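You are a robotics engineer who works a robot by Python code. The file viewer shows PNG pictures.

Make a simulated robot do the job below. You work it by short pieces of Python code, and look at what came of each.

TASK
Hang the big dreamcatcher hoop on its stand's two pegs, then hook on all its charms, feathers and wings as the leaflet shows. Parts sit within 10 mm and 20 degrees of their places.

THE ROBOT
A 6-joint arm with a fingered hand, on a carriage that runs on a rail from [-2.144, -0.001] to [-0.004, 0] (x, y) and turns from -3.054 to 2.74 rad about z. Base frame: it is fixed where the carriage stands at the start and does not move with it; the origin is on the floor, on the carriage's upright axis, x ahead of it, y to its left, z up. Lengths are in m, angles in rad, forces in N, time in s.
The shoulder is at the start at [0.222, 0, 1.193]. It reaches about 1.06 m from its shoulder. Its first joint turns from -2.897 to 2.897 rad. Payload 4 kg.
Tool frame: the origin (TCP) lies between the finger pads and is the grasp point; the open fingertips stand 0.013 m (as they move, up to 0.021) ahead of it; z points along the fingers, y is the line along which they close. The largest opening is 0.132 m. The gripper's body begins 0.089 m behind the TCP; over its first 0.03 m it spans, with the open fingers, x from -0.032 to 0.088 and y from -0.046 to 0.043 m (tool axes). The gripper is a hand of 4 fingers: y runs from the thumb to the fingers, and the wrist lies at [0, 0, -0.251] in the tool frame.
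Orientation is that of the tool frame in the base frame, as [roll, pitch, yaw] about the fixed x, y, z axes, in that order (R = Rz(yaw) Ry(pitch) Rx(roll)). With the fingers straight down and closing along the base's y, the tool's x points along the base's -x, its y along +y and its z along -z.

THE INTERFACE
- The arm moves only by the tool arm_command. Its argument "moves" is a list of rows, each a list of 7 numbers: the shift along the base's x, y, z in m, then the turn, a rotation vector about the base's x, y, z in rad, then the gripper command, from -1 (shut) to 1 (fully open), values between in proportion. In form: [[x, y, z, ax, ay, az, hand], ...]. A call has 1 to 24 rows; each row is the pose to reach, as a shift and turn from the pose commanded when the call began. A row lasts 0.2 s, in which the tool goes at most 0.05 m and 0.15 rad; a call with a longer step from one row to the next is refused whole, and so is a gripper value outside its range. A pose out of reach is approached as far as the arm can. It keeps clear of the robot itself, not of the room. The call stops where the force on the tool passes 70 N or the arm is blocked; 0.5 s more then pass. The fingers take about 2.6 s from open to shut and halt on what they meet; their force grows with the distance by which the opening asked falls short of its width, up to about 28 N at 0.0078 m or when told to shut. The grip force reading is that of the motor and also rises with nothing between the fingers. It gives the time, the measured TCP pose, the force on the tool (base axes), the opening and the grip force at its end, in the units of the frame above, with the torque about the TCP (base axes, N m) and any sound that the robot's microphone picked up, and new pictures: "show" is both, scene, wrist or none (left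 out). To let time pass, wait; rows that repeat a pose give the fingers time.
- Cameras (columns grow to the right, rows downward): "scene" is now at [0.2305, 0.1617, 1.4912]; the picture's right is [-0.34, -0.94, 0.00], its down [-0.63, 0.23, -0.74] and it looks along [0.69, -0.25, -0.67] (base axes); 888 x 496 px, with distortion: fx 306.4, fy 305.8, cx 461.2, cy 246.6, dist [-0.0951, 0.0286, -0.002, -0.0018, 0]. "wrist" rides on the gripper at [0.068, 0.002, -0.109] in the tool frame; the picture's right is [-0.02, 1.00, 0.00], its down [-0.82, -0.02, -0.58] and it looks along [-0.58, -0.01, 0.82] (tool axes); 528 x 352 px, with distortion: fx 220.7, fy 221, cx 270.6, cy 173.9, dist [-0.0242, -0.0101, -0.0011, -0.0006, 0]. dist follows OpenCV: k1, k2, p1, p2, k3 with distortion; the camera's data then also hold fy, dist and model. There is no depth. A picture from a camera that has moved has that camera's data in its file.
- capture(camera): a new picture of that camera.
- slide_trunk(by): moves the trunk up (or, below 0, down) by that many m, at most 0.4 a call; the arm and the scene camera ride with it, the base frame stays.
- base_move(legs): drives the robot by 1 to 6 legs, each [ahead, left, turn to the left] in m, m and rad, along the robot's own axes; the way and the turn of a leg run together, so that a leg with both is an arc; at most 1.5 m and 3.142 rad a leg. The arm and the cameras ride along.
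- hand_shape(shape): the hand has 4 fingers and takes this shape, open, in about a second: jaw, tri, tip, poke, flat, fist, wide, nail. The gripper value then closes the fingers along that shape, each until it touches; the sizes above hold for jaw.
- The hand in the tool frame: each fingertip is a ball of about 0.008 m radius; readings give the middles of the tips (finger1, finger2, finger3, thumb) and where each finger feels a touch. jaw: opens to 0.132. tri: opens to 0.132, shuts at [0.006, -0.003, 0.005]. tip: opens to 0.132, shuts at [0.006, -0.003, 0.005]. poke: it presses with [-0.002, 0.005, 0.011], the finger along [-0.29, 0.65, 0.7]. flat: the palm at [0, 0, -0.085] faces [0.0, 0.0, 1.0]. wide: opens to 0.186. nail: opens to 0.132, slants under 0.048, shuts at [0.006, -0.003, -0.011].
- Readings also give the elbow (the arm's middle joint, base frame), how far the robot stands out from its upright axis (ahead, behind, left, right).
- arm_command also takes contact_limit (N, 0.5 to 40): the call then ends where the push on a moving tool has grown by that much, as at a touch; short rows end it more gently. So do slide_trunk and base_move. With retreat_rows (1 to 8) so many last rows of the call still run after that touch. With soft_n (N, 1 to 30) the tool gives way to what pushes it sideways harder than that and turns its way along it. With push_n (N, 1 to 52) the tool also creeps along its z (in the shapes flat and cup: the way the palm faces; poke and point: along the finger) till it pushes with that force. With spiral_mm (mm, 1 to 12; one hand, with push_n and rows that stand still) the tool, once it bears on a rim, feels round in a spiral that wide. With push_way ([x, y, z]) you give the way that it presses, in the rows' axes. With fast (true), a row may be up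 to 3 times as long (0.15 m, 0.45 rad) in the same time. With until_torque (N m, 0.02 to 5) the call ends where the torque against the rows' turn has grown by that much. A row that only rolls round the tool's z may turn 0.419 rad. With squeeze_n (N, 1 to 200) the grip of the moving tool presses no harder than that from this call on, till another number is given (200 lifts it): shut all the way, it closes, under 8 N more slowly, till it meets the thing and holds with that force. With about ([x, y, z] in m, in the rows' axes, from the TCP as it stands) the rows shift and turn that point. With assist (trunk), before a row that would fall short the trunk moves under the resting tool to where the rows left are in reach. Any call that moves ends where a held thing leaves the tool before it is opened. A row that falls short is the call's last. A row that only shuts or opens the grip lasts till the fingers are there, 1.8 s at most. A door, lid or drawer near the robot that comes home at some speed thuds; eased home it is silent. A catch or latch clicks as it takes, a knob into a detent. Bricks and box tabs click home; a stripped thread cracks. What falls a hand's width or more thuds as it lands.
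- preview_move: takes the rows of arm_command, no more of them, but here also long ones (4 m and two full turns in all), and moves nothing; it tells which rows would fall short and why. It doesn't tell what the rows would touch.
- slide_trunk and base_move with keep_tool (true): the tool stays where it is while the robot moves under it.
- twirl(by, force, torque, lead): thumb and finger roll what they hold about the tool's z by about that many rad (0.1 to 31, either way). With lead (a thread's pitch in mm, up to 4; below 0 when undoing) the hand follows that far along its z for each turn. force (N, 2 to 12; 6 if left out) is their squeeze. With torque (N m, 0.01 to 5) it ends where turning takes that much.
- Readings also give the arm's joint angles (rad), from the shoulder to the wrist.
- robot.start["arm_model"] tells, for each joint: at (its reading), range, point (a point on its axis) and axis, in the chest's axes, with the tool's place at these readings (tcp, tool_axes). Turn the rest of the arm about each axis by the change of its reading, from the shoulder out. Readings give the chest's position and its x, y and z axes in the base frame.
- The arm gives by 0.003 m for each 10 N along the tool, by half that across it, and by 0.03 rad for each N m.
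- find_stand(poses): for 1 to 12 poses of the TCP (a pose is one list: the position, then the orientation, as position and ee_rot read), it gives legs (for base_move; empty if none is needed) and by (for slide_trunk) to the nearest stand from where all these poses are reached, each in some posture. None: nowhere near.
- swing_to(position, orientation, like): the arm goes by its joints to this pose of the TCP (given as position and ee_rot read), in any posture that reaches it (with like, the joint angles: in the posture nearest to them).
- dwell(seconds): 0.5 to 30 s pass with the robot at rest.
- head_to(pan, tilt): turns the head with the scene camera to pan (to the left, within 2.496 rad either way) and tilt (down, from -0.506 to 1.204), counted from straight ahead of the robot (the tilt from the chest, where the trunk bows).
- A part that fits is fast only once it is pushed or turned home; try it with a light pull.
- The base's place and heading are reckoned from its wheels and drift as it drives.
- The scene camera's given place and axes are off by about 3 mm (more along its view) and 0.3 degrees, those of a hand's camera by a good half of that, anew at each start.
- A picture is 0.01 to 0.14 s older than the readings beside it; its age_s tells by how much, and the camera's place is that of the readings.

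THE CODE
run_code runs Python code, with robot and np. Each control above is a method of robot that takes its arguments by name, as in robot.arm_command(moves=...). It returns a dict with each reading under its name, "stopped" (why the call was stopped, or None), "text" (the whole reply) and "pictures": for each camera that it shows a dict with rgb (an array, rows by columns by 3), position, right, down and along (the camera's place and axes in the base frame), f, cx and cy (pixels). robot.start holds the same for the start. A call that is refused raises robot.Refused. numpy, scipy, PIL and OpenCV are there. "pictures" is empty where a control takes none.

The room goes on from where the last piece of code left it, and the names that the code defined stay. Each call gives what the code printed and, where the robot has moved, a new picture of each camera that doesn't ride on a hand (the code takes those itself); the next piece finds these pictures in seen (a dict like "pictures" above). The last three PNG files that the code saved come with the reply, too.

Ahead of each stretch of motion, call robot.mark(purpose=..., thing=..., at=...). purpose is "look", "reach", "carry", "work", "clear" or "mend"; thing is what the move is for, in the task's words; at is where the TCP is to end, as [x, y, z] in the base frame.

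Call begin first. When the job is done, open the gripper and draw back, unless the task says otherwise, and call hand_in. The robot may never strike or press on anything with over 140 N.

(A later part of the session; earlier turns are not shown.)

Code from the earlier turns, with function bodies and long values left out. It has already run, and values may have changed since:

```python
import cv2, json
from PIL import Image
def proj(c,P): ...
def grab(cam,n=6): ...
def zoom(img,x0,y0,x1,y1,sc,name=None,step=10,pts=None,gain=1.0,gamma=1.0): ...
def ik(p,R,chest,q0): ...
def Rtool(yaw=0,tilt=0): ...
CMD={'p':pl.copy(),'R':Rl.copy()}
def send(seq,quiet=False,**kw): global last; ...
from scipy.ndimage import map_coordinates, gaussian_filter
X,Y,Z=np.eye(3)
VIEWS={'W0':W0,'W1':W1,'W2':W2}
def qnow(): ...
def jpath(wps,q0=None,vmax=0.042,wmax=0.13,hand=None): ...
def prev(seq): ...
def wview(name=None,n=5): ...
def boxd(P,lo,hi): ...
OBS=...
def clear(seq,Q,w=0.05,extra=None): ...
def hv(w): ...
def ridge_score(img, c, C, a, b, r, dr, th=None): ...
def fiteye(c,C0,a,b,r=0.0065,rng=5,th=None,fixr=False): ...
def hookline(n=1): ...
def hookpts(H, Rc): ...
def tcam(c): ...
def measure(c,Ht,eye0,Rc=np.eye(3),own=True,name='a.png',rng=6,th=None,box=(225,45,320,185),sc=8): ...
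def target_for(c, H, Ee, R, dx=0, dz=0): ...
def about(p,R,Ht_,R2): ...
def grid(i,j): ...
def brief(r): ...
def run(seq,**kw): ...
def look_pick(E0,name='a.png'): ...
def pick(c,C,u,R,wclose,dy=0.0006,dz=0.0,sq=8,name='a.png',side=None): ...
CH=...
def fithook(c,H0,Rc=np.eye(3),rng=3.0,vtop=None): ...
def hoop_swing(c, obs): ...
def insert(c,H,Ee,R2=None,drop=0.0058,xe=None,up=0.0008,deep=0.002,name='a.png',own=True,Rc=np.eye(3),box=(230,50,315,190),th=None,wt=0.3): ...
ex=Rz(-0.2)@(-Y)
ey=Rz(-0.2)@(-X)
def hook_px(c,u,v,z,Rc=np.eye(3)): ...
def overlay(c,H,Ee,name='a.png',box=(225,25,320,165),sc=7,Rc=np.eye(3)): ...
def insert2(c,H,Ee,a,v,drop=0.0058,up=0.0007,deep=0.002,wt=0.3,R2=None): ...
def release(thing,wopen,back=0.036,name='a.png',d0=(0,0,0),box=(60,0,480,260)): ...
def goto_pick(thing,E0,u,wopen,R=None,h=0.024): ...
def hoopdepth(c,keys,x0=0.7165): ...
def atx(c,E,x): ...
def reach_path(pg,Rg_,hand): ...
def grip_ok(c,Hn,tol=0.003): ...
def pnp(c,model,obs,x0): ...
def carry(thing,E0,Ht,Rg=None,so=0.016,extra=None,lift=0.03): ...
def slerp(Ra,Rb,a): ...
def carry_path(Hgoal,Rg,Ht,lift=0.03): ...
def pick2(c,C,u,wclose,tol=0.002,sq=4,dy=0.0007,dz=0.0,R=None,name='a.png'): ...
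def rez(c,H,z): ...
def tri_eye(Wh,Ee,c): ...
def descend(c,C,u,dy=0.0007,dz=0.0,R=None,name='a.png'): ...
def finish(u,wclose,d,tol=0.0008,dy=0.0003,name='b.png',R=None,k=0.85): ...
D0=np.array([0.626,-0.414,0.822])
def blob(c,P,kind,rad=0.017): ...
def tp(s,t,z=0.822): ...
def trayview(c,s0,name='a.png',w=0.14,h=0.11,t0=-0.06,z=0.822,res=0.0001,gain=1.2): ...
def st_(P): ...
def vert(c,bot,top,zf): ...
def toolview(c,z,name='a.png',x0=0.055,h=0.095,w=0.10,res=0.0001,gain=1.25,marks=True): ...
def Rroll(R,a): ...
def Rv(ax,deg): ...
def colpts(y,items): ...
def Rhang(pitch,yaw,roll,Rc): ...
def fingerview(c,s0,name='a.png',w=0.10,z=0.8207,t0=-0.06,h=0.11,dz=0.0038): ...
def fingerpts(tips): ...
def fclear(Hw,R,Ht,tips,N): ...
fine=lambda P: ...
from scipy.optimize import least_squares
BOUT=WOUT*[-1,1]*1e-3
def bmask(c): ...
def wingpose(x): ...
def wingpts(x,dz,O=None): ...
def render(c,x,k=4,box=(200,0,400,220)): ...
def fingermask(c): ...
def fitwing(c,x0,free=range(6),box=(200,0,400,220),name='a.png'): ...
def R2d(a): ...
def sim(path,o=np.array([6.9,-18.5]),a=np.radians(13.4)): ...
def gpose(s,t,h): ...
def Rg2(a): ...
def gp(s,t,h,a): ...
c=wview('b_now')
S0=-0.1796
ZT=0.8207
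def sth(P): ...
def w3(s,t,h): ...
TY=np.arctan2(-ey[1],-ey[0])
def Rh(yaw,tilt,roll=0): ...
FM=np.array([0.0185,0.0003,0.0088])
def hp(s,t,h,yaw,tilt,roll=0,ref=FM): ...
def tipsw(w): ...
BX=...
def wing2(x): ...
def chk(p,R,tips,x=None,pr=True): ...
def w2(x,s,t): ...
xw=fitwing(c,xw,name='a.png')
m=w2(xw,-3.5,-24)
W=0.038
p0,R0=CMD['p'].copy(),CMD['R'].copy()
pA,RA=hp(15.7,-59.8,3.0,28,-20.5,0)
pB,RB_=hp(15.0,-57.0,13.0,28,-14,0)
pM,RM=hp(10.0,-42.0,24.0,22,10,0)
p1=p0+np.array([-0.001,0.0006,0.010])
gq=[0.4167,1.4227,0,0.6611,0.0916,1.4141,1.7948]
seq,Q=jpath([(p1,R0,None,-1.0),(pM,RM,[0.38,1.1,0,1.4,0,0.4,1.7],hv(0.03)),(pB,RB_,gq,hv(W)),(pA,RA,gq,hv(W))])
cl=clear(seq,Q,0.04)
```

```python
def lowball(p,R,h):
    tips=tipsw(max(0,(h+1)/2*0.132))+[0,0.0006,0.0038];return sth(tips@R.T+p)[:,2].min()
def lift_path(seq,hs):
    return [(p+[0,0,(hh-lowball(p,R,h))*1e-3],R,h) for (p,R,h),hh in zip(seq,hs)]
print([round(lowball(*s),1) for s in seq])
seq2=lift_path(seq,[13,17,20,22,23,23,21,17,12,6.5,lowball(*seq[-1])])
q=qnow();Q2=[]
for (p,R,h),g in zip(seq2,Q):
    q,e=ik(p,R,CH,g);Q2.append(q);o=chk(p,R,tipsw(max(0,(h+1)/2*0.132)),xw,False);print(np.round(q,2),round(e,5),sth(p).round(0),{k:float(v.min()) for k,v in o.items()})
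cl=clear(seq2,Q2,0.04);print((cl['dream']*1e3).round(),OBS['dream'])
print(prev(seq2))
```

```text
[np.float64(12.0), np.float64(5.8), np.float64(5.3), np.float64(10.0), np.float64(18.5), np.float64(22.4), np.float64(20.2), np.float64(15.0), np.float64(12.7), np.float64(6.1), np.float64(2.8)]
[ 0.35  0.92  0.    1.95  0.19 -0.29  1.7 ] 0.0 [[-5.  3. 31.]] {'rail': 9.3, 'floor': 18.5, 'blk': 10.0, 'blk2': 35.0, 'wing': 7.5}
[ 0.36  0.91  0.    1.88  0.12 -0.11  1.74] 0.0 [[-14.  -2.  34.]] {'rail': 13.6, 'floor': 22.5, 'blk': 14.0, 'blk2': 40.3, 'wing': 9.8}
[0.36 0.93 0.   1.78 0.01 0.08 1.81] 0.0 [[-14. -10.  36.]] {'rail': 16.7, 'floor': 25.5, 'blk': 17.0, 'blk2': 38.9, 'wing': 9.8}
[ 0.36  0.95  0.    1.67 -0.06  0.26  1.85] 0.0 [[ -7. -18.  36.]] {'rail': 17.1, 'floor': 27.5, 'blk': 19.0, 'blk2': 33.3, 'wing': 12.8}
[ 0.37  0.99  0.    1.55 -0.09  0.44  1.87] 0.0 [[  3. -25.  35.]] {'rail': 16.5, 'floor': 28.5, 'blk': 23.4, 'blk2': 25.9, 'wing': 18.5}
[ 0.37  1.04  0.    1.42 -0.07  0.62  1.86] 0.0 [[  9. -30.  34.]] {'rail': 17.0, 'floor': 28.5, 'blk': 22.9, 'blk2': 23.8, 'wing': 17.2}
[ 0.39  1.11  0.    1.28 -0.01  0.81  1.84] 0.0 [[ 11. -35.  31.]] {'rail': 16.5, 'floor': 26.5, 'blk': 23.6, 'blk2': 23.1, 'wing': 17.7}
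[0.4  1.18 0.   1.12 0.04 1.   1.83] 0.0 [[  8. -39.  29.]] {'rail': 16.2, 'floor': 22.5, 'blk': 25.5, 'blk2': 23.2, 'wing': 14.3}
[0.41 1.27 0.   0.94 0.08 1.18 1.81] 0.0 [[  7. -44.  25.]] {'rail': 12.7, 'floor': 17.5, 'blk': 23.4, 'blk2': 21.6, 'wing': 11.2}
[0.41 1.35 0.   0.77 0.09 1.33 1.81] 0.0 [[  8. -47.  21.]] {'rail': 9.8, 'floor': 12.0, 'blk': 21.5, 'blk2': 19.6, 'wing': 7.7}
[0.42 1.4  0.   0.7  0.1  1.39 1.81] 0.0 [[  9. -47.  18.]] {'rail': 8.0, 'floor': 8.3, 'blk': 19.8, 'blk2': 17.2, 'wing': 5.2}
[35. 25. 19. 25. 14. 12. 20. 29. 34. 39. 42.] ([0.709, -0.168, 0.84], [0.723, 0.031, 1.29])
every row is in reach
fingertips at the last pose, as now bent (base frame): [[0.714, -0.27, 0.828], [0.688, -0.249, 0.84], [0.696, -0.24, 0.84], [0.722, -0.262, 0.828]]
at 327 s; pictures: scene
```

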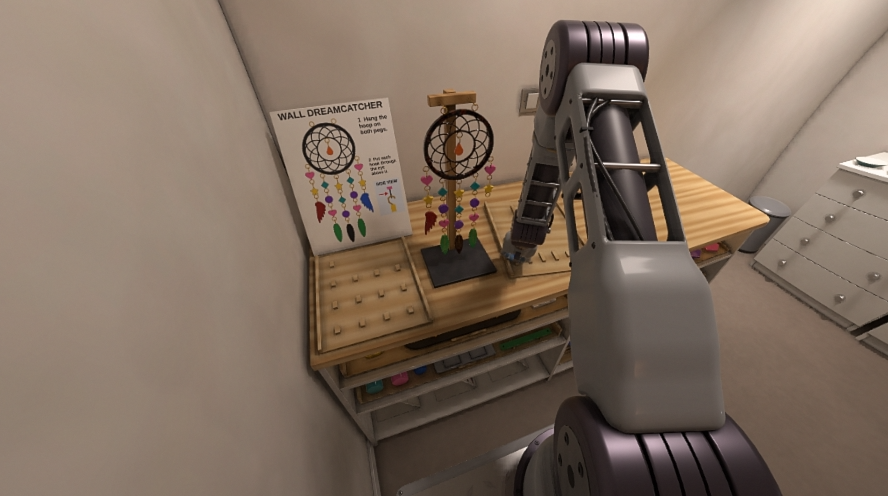

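```python
tgt=[-4,-4,-3,0,3,6,7.5,8,8.3,8.6,None]
seq3=[]
for (p,R,h),s_ in zip(seq2,tgt):
    if s_ is not None:
        d=-(s_-sth(p)[0,0])*1e-3/np.linalg.norm((p-CH)[:2]);Rz_=Rv(Z,np.degrees(d));p=CH+Rz_@(p-CH);R=Rz_@R
    seq3.append((p,R,h))
seq3[0]=(seq3[0][0],seq3[0][1],-1.0)
for p,R,h in seq3:
    o=chk(p,R,tipsw(max(0,(h+1)/2*0.132)),xw,False);print(sth(p).round(0),{k:float(v.min()) for k,v in o.items()})
t=prev(seq3);assert t.startswith('every'),t
robot.mark(purpose='mend',thing='blue wing',at=pA.tolist())
r=run(seq3,squeeze_n=5)
print(r['joint angles'])
c=wview('b_A');print('pose-cmd',(1e3*(c['p_cam']-c['p_cmd'])).round(1),(1e3*(c['p_read']-c['p_cmd'])).round(1))
fingerview(c,S0,'a.png',0.12,t0=-0.10,h=0.13,z=0.818)
Image.fromarray(cv2.resize(c['rgb'],None,fx=2,fy=2,interpolation=cv2.INTER_CUBIC)).save('b.png')
```

```text
[[-4.  3. 31.]] {'rail': 9.9, 'floor': 18.7, 'blk': 10.2, 'blk2': 35.0, 'wing': 7.4}
[[-4. -1. 34.]] {'rail': 13.6, 'floor': 22.5, 'blk': 14.0, 'blk2': 33.7, 'wing': 10.9}
[[-3. -9. 36.]] {'rail': 16.4, 'floor': 25.5, 'blk': 17.0, 'blk2': 32.5, 'wing': 12.5}
[[ -0. -16.  36.]] {'rail': 17.1, 'floor': 27.5, 'blk': 20.0, 'blk2': 29.1, 'wing': 15.7}
[[  3. -25.  35.]] {'rail': 16.5, 'floor': 28.5, 'blk': 23.3, 'blk2': 26.0, 'wing': 18.3}
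[[  6. -31.  34.]] {'rail': 16.6, 'floor': 28.5, 'blk': 24.5, 'blk2': 25.2, 'wing': 18.5}
[[  8. -35.  31.]] {'rail': 16.2, 'floor': 26.5, 'blk': 25.1, 'blk2': 24.3, 'wing': 17.8}
[[  8. -39.  29.]] {'rail': 16.2, 'floor': 22.5, 'blk': 25.2, 'blk2': 23.2, 'wing': 14.4}
[[  8. -43.  25.]] {'rail': 13.4, 'floor': 17.5, 'blk': 23.9, 'blk2': 21.5, 'wing': 10.8}
[[  9. -47.  21.]] {'rail': 10.1, 'floor': 12.0, 'blk': 21.7, 'blk2': 19.5, 'wing': 7.6}
[[  9. -47.  18.]] {'rail': 8.0, 'floor': 8.3, 'blk': 19.8, 'blk2': 17.2, 'wing': 5.2}
t 329.4 stop None p [0.7056, -0.2559, 0.8376] err [-0.8  0.1 -0.8] F [0.1, 0.1, -0.1] w 0.0378 gf 0.0 touch None ch [0.0706, 0.0005, 1.1928] []
[0.415, 1.391, 0.0, 0.712, 0.094, 1.382, 1.808]
pose-cmd [-1.3  0.7 -0.9] [-0.8  0.1 -0.8]
  tip s,t,h 39.3 -45.7 5.2
  tip s,t,h 23.1 -15.6 17.5
  tip s,t,h -23.8 -40.9 17.3
  tip s,t,h -7.6 -71.5 5.1
at 329 s; pictures: scene, a.png, b.png
```

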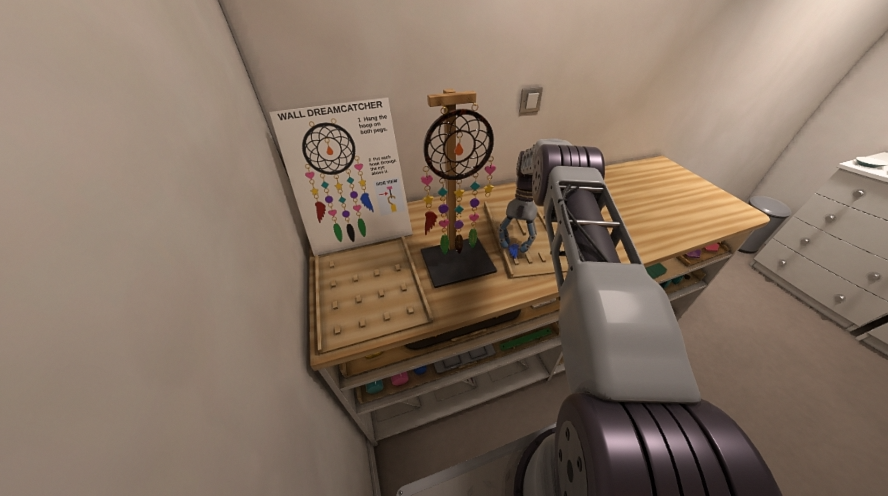

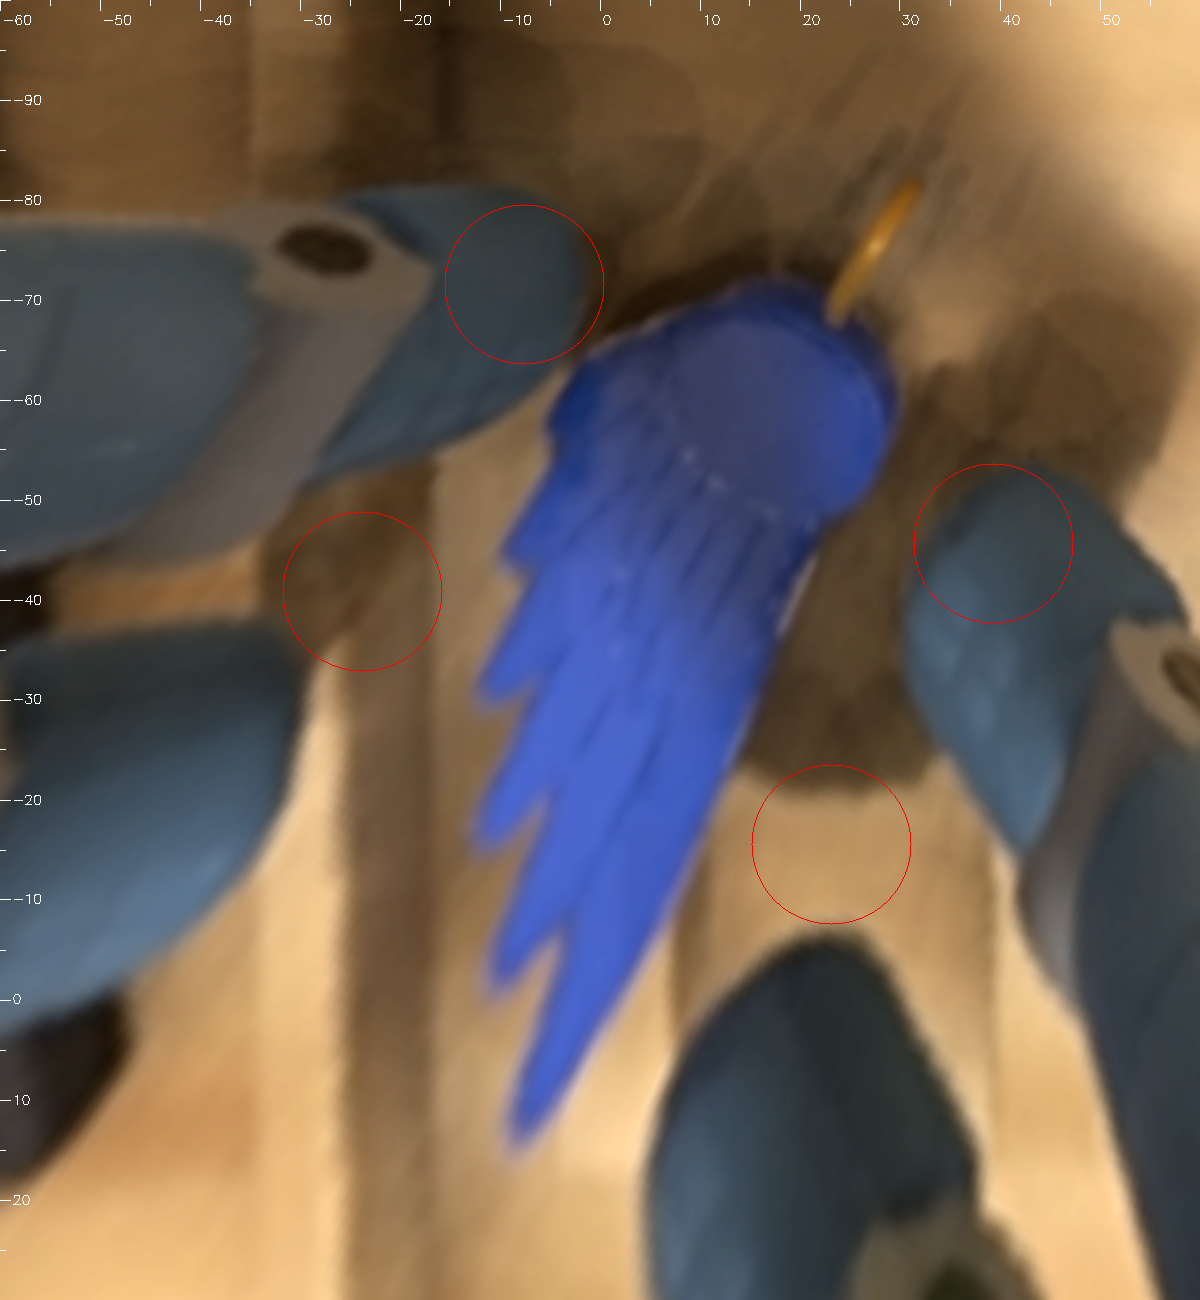

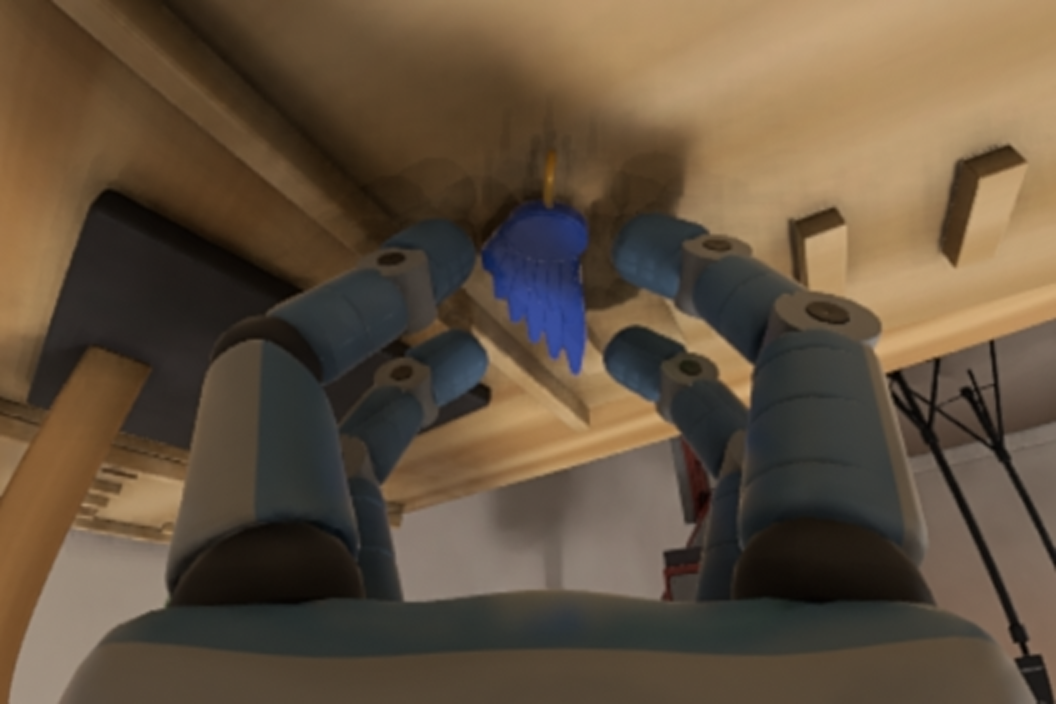

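```python
x1=fitwing(c,xw,box=(220,70,330,210),name='a.png')
def fitwing2(cs,boxes,x0,free=range(6)):
    D=[]
    for c_,box in zip(cs,boxes):
        m,blue,fing=bmask(c_);sl=(slice(box[1],box[3]),slice(box[0],box[2]));w=~fingermask(c_)[sl];M=np.clip((gaussian_filter(m,0.5)[sl]-0.15)/0.7,0,1);D.append((c_,box,w,M))
    x0=np.array(x0,float);sc=np.array([1e-3]*3+[0.02]*3);free=list(free)
    def X_(d): x=x0.copy();x[free]+=d*sc[free];return x
    f=lambda d:np.concatenate([((render(c_,X_(d),box=box)-M)*w).ravel() for c_,box,w,M in D])
    s=least_squares(f,np.full(len(free),0.01),jac=lambda d:np.array([(f(d+0.25*e)-f(d-0.25*e))/0.5 for e in np.eye(len(d))]).T,max_nfev=30)
    x=X_(s.x);print('wing2',np.r_[(x[0]+0.1796)*1e3,x[1:3]*1e3,np.degrees(x[3:])].round(1),'cost',round(s.cost,1));return x
x2=fitwing2([c,VIEWS['b_now']],[(220,70,330,210),(200,0,400,220)],xw)
print('top face pts',[w2(x2,*q).round(1).tolist() for q in[(-21,-20),(-17,-25),(10.5,-25),(-17,9),(9.5,9),(-3.4,-3),(0.6,-43),(6.5,42)]])
zoom(c['rgb'],220,60,340,220,8,'b.png',10,gamma=0.7)
```

```text
wing [  7.7 -34.4 817.1  25.7   6.5  -3.1] cost 17.7
wing2 [  8.4 -35.8 818.9  25.5   6.2  -5. ] cost 348.5
top face pts [[-1.9, -63.0, -3.5], [3.9, -65.8, -3.3], [28.5, -54.0, 0.1], [-11.0, -35.3, -1.2], [12.8, -23.9, 2.1], [6.5, -40.2, -0.3], [27.5, -74.4, -2.2], [-4.4, 4.4, 3.7]]
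at 329 s; pictures: a.png, b.png
```

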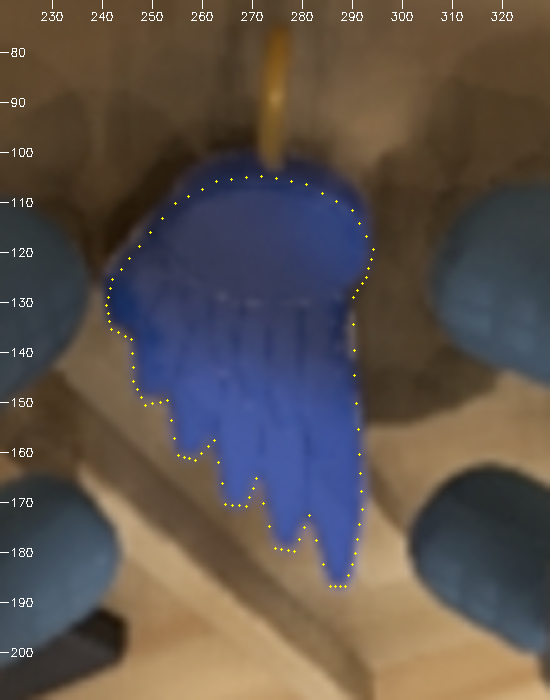

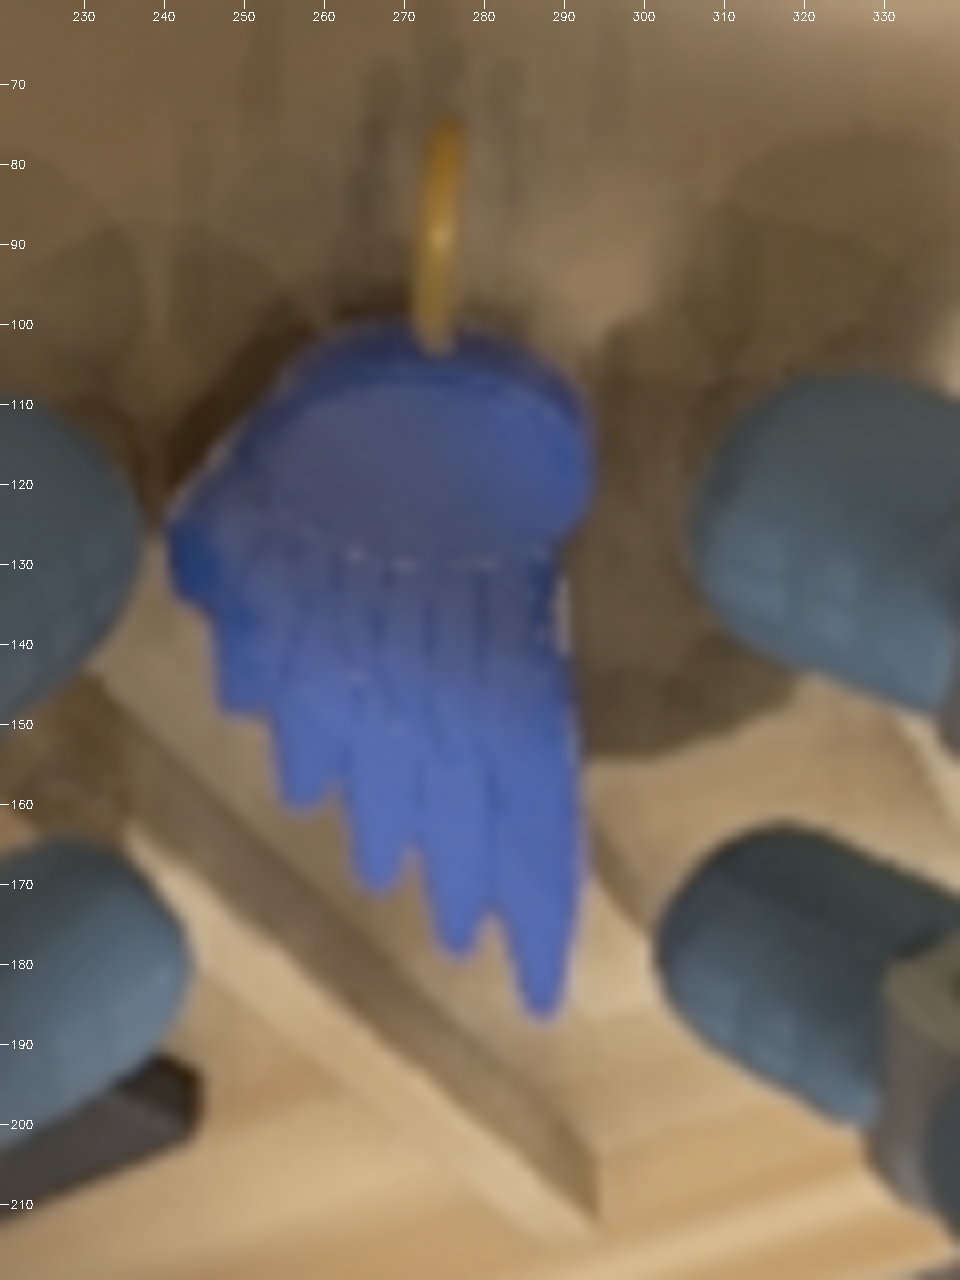

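```python
FL=np.array([0.019,-0.008-W/2+0.0006,0.0088])
def rot2(p,piv,a):
    a=np.radians(a);d=np.array(p[:2])-piv;return piv+np.array([d[0]*np.cos(a)-d[1]*np.sin(a),d[0]*np.sin(a)+d[1]*np.cos(a)])
print('cmd FL',sth(CMD['p']+CMD['R']@FL).round(1),'seen',sth(c['p']+c['R']@(np.array(c['read']['fingertips'][3])+[0,0.0006,0.0038])).round(1))
piv=np.array([-2,-20.5]);b0=np.array([-8.2,-72.6]);h_=hv(W)
seq=[(*hp(*b0,-0.5,28,-20.5,0,FL),h_),(*hp(*b0,-3.9,28,-20.5,0,FL),h_)]
b1=np.array([-6.2,-70.6])
seq.append((*hp(*b1,-4.0,28,-20.5,0,FL),h_))
for a in (3.5,7.5,11.5,15):
    seq.append((*hp(*rot2(b1,piv,a),-4.0,28+a*0.85,-20.5+a*0.2,0,FL),h_))
for p,R,h in seq:
    o=chk(p,R,tipsw(W),x2,False);print(sth(p+R@FL).round(1),{k:v.tolist() for k,v in o.items() if k in('rail','floor','blk2','wing')})
t=prev(seq);assert t.startswith('every'),t
r=run(seq,contact_limit=3)
c=wview('b_B');print('pose-cmd',(1e3*(c['p_cam']-c['p_cmd'])).round(1),(1e3*(c['p_read']-c['p_cmd'])).round(1))
fingerview(c,S0,'a.png',0.12,t0=-0.10,h=0.13,z=0.8207)
zoom(c['rgb'],200,50,360,230,7,'b.png',10,gamma=0.7)
```

```text
cmd FL [[ -7.7 -72.7   2.8]] seen [[ -7.6 -71.5   2.4]]
[[ -8.2 -72.6  -0.5]] {'rail': [55.1, 41.2, 6.0, 5.7], 'floor': [5.4, 18.0, 18.0, 5.0], 'blk2': [18.9, 14.9, 60.5, 62.2], 'wing': [4.8, 8.1, 12.4, 3.9]}
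[[ -8.2 -72.6  -3.9]] {'rail': [55.0, 40.4, 2.6, 3.8], 'floor': [2.0, 14.6, 14.6, 1.6], 'blk2': [18.4, 12.4, 59.7, 62.0], 'wing': [4.4, 6.3, 10.1, 3.5]}
[[ -6.2 -70.6  -4. ]] {'rail': [57.0, 42.3, 2.6, 5.4], 'floor': [1.9, 14.5, 14.5, 1.5], 'blk2': [16.4, 10.9, 57.2, 59.2], 'wing': [7.2, 8.5, 8.4, 0.8]}
[[ -3.1 -70.8  -4. ]] {'rail': [58.7, 42.3, 2.5, 8.3], 'floor': [1.8, 14.0, 14.0, 1.5], 'blk2': [14.0, 10.6, 56.1, 57.3], 'wing': [9.8, 8.9, 7.3, -0.4]}
[[  0.4 -70.7  -4. ]] {'rail': [60.4, 42.1, 2.6, 11.7], 'floor': [1.8, 13.5, 13.5, 1.5], 'blk2': [11.2, 10.3, 54.8, 55.2], 'wing': [12.8, 9.3, 5.7, -2.0]}
[[  3.9 -70.4  -4. ]] {'rail': [62.0, 41.9, 3.1, 15.3], 'floor': [1.8, 13.1, 13.1, 1.5], 'blk2': [8.2, 10.1, 53.4, 52.9], 'wing': [15.8, 9.7, 4.2, -3.7]}
[[  6.9 -70.   -4. ]] {'rail': [63.2, 41.5, 3.7, 18.4], 'floor': [1.8, 12.6, 12.6, 1.5], 'blk2': [5.6, 9.9, 52.1, 50.9], 'wing': [18.3, 9.9, 2.9, -5.3]}
t 331.3 stop None p [0.698, -0.2627, 0.8309] err [-0.5 -0.1  0.1] F [-0.3, 0.1, 0.9] w 0.0381 gf 0.0 touch None ch [0.0706, 0.0005, 1.1928] []
pose-cmd [ 0.6 -0.7  0.7] [-0.5 -0.1  0.1]
  tip s,t,h 47.5 -34.4 -3.2
  tip s,t,h 24.7 -8.1 7.2
  tip s,t,h -15.5 -43.1 7.4
  tip s,t,h 7.4 -69.9 -3.0
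at 331 s; pictures: scene, a.png, b.png
```

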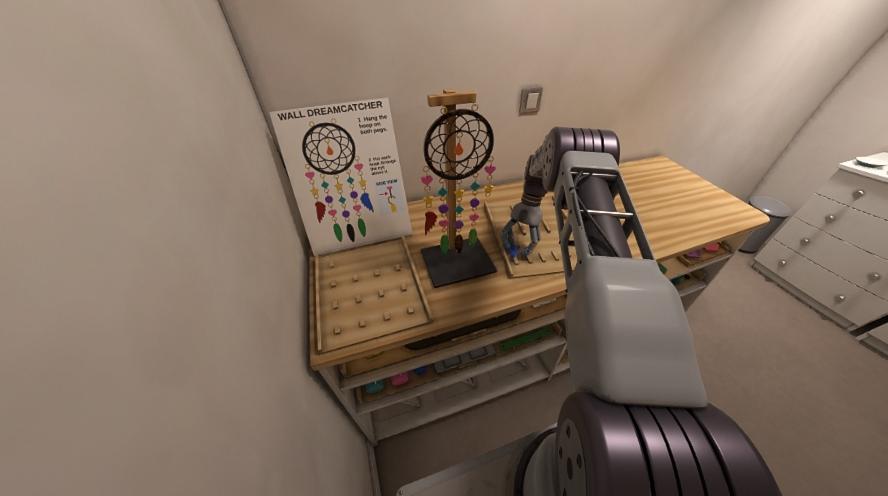

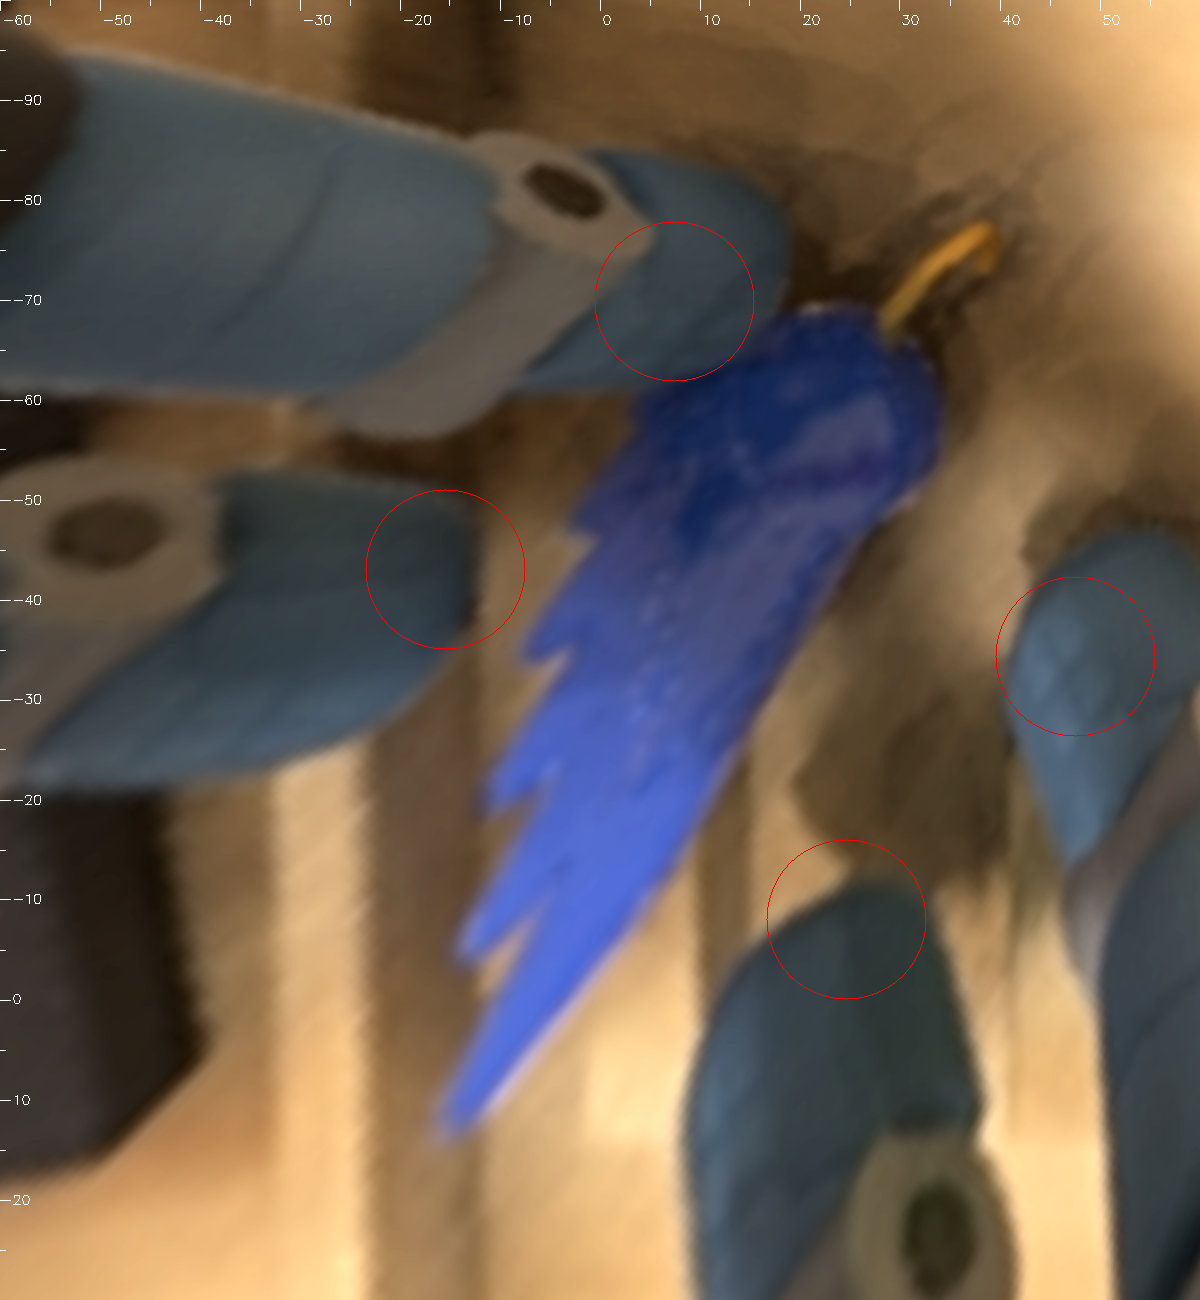

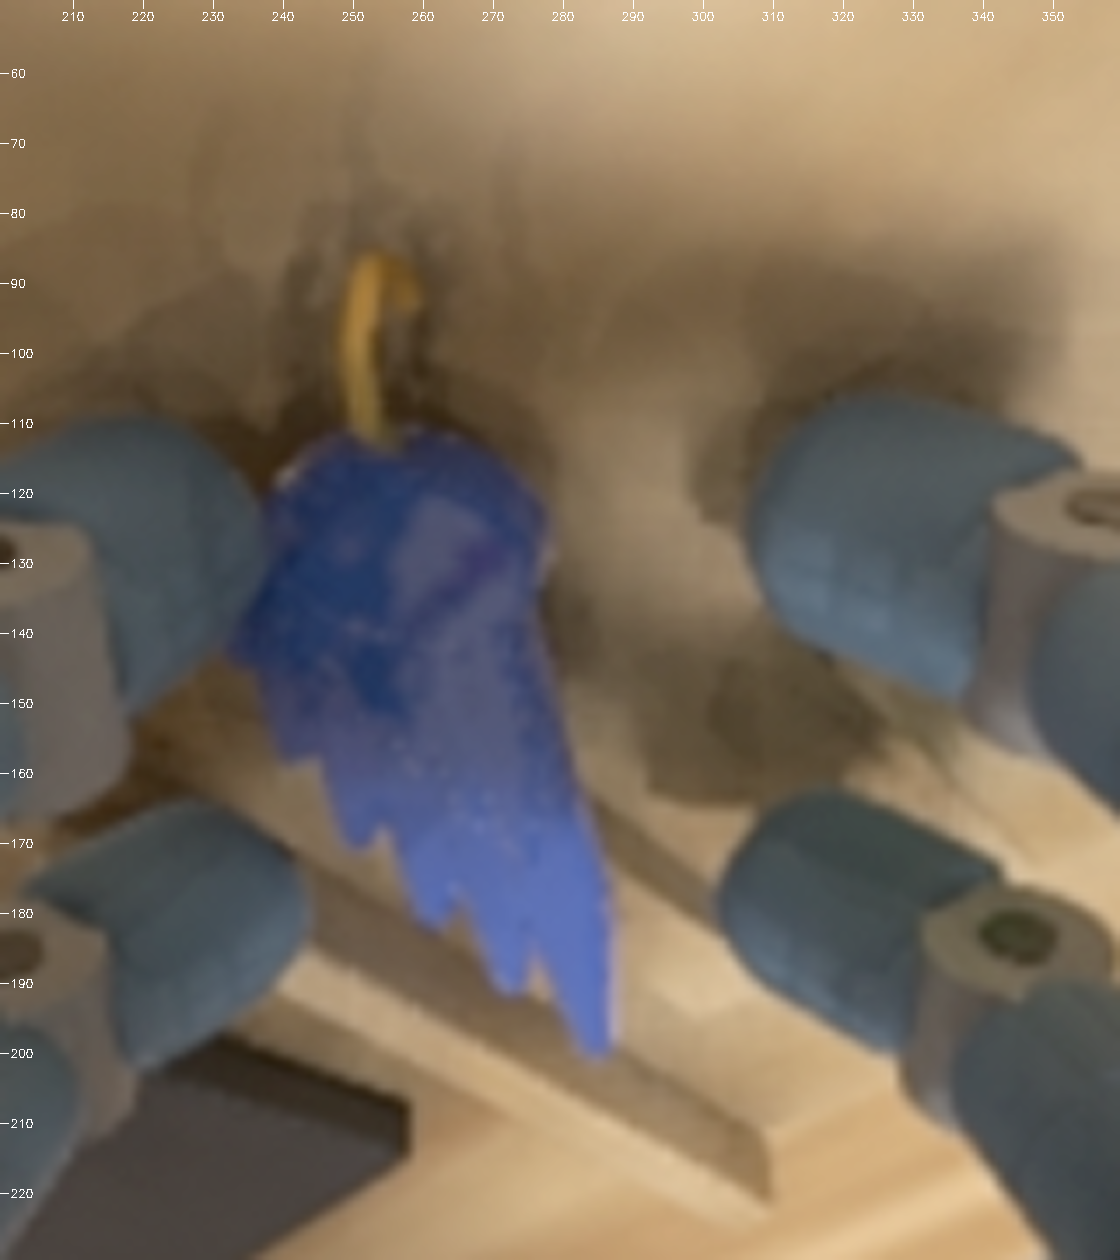

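```python
def bmask(c):
    im=c['rgb'].astype(np.float32);S=im.sum(2)+1
    blue=(im[...,2]-im[...,1])/S; fing=((im[...,1]-im[...,0])/S>0.015)&(blue<0.10)
    # local normalisation: half-way between the background and the nearby wing colour
    from scipy.ndimage import maximum_filter
    hi=np.clip(maximum_filter(gaussian_filter(blue,0.6),5),0.09,0.2)
    m=np.clip((blue+0.07)/(hi+0.07),0,1)
    return m,blue,fing
m,blue,fing=bmask(c)
fm=fingermask(c)
vis=np.dstack([m*255,m*255*(~fm),m*255*(~fm)]).astype(np.uint8)
zoom(vis,200,50,360,230,5,'c.png',10)
for r0 in(-10,-20):
    x0=x2.copy();x0[0]+=0.002;x0[3]=np.radians(35);x0[5]=np.radians(r0);x0[2]=0.816
    x3=fitwing(c,x0,box=(220,80,320,215),name='a.png')
print('top face pts',[w2(x3,*q).round(1).tolist() for q in[(-22.4,-14),(-21,-20),(-17,-25),(10.5,-25),(-17,9),(9.5,9),(-3.4,-3),(0.6,-43),(6.5,42)]])
O=np.vstack([BOUT[i]+(BOUT[(i+1)%len(BOUT)]-BOUT[i])*a for i in range(len(BOUT)) for a in(0,0.33,0.66)])
zoom(c['rgb'],220,70,320,215,8,'a.png',10,pts=[(*q,(255,255,0)) for q in proj(c,wingpts(x3,0.0022,O))],gamma=0.7)
s=grab('scene',6);VIEWS['sc_B']=s
zoom(s['rgb'],490,225,545,280,16,'b.png',10,pts=[(*q,(255,255,0)) for q in proj(s,wingpts(x3,0.0022))],gamma=0.7)
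```

```text
wing [  5.9 -31.2 815.4  29.7  15.1 -10.7] cost 23.8
wing [  5.5 -30.8 814.6  29.9  14.5  -8.8] cost 24.3
top face pts [[-6.2, -53.9, -11.7], [-1.9, -58.3, -12.1], [4.1, -60.6, -11.8], [27.1, -47.3, -4.7], [-13.8, -32.0, -7.1], [8.4, -19.2, -0.3], [3.9, -35.5, -5.3], [28.3, -67.2, -9.8], [-11.4, 7.0, 3.5]]
at 331 s; pictures: c.png, a.png, b.png
```

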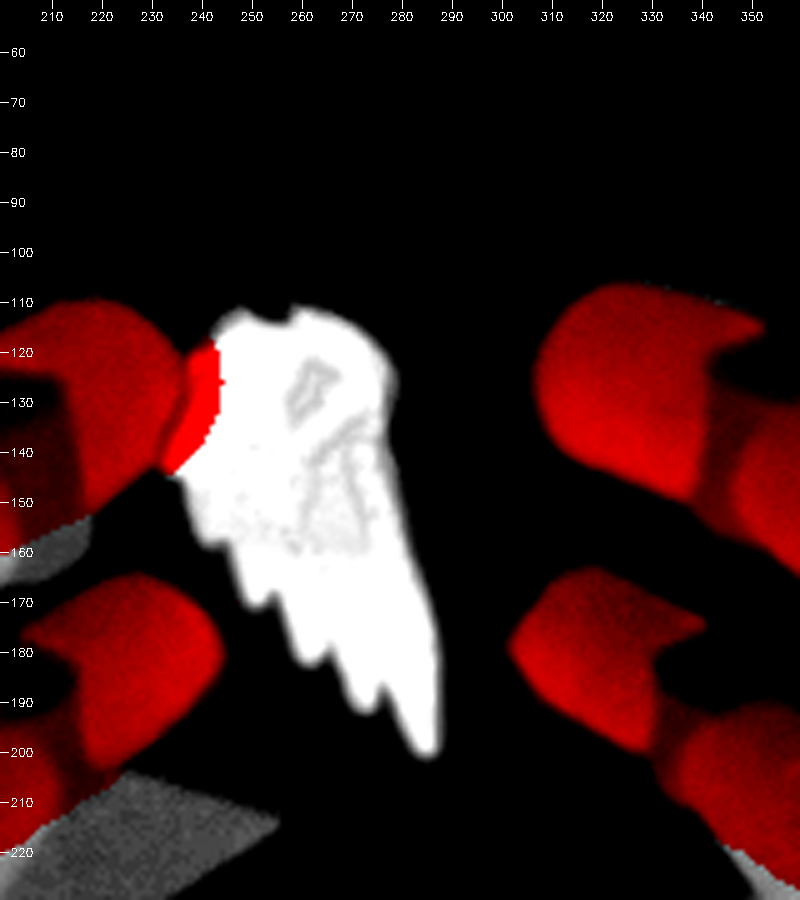

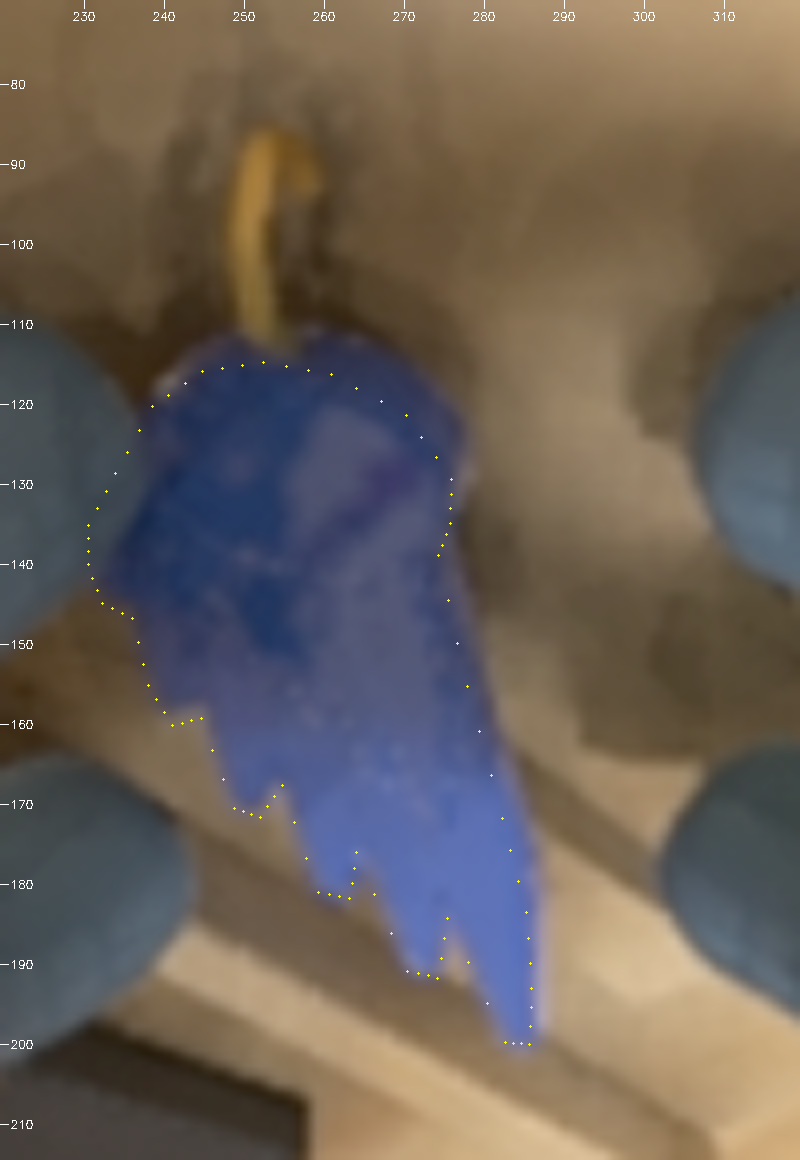

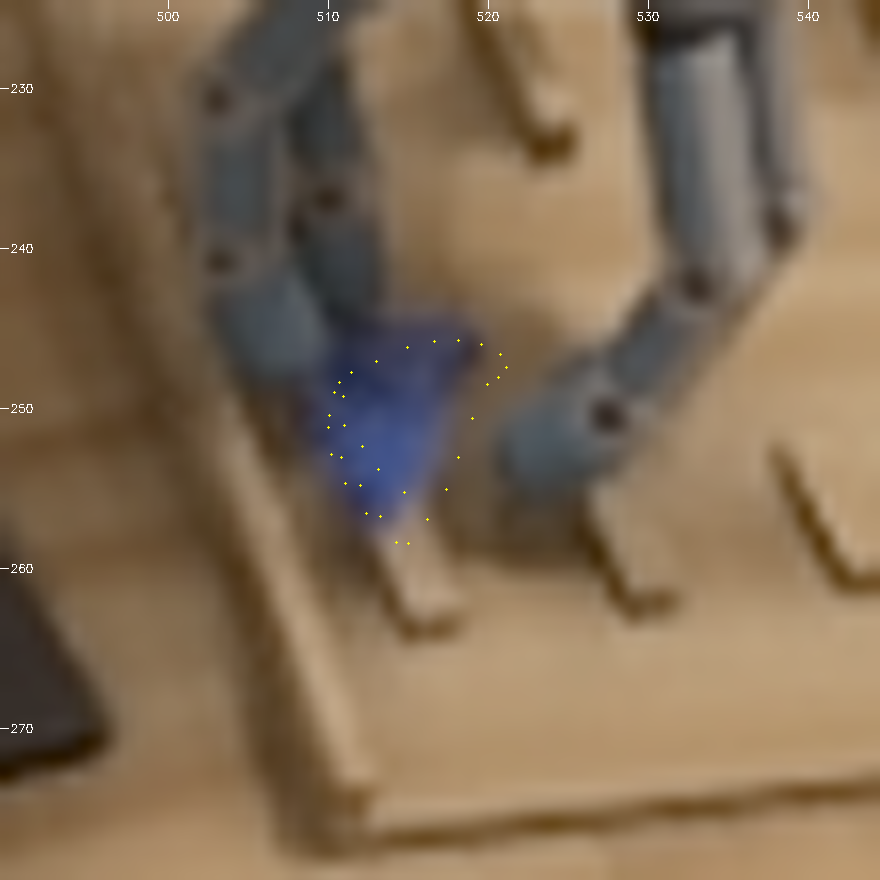

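```python
def wp3(x,s,t,z): R,p=wingpose(x);return sth(p+R@np.array([s,t,z])*1e-3)[0]
def inwing(x,s,t,h): R,p=wingpose(x);return (np.linalg.inv(R)@(w3(s,t,h)-p)*1e3).round(1)
def fitwing3(c_,box,x0,hookh=-13.0,wt=3.0,name='a.png'):
    m,blue,fing=bmask(c_);sl=(slice(box[1],box[3]),slice(box[0],box[2]));w=~fingermask(c_)[sl];M=np.clip((gaussian_filter(m,0.5)[sl]-0.15)/0.7,0,1)
    x0=np.array(x0,float);sc=np.array([1e-3]*3+[0.02]*3)
    f=lambda d:np.r_[((render(c_,x0+d*sc,box=box)-M)*w).ravel(),wt*(wp3(x0+d*sc,0.5,-42,-4.8)[2]-1-hookh)]
    s=least_squares(f,np.full(6,0.01),jac=lambda d:np.array([(f(d+0.25*e)-f(d-0.25*e))/0.5 for e in np.eye(len(d))]).T,max_nfev=40)
    x=x0+s.x*sc;print('wing3',np.r_[(x[0]+0.1796)*1e3,x[1:3]*1e3,np.degrees(x[3:])].round(1),'cost',round(s.cost,1))
    print(' top',{n:w2(x,*q).round(1).tolist() for n,q in dict(sh=(-22.4,-14),slant=(-17,-25),ell=(-10,-32),rhead=(10.5,-25),l9=(-17,6),r9=(9.5,9),com=(-3.4,-3),hook=(0.6,-43),tail=(6.5,42)).items()})
    print(' corners in wing',inwing(x,-6.2,-20.5,-5),inwing(x,5.3,-20.5,-5),'FL',inwing(x,*sth(c_['p']+c_['R']@(np.array(c_['read']['fingertips'][3])+[0,0.0006,0.0038]))[0]))
    if name:
        O=np.vstack([BOUT[i]+(BOUT[(i+1)%len(BOUT)]-BOUT[i])*a for i in range(len(BOUT)) for a in(0,0.33,0.66)])
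        zoom(c_['rgb'],box[0]-10,box[1]-10,box[2]+10,box[3],7,name,10,pts=[(*q,(255,255,0)) for q in proj(c_,wingpts(x,0.0022,O))],gamma=0.7)
    return x
xa=fitwing3(VIEWS['b_A'],(220,70,330,210),x2,name='b.png')
xn=fitwing3(VIEWS['b_now'],(200,10,400,220),x2,name=None)
x3=fitwing3(c,(220,80,320,215),x3)
print(robot.dwell(seconds=0.5)['contact_force'] if False else '')
```

```text
wing3 [  7.5 -34.1 816.9  25.3   7.3  -4.1] cost 19.4
 top {'sh': [-6.7, -56.4, -5.4], 'slant': [2.9, -64.0, -5.7], 'ell': [12.3, -67.3, -5.5], 'rhead': [27.6, -52.4, -2.4], 'l9': [-10.5, -36.2, -3.1], 'r9': [12.0, -22.3, 0.3], 'com': [5.6, -38.5, -2.3], 'hook': [26.6, -72.7, -5.1], 'tail': [-5.0, 6.1, 2.7]}
 corners in wing [-6.7 18.  -1.9] [ 3.6 13.1 -2.8] FL [-28.7 -26.5  12. ]
wing3 [  8.5 -37.  816.8  25.2   7.4  -5. ] cost 943.8
 top {'sh': [-5.7, -59.3, -5.8], 'slant': [3.9, -66.9, -5.9], 'ell': [13.2, -70.2, -5.6], 'rhead': [28.6, -55.3, -2.3], 'l9': [-9.5, -39.1, -3.5], 'r9': [12.9, -25.2, 0.3], 'com': [6.6, -41.4, -2.4], 'hook': [27.5, -75.6, -5.0], 'tail': [-4.1, 3.2, 2.4]}
 corners in wing [-6.4 21.1 -1.9] [ 4.  16.1 -2.9] FL [ 4.8 20.  29.2]
wing3 [  7.3 -32.7 817.4  29.7  14.6 -12.6] cost 28.0
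 top {'sh': [-4.1, -55.7, -9.6], 'slant': [6.2, -62.4, -9.1], 'ell': [15.6, -64.9, -7.7], 'rhead': [28.7, -49.2, -0.6], 'l9': [-10.3, -36.3, -5.8], 'r9': [9.9, -21.1, 2.7], 'com': [5.6, -37.4, -2.6], 'hook': [30.2, -69.1, -5.6], 'tail': [-10.1, 5.2, 5.3]}
 corners in wing [-5.8 17.2 -1.9] [ 3.6 11.1 -4.3] FL [-17.7 -31.3   9.7]
at 331 s; pictures: b.png, a.png
```

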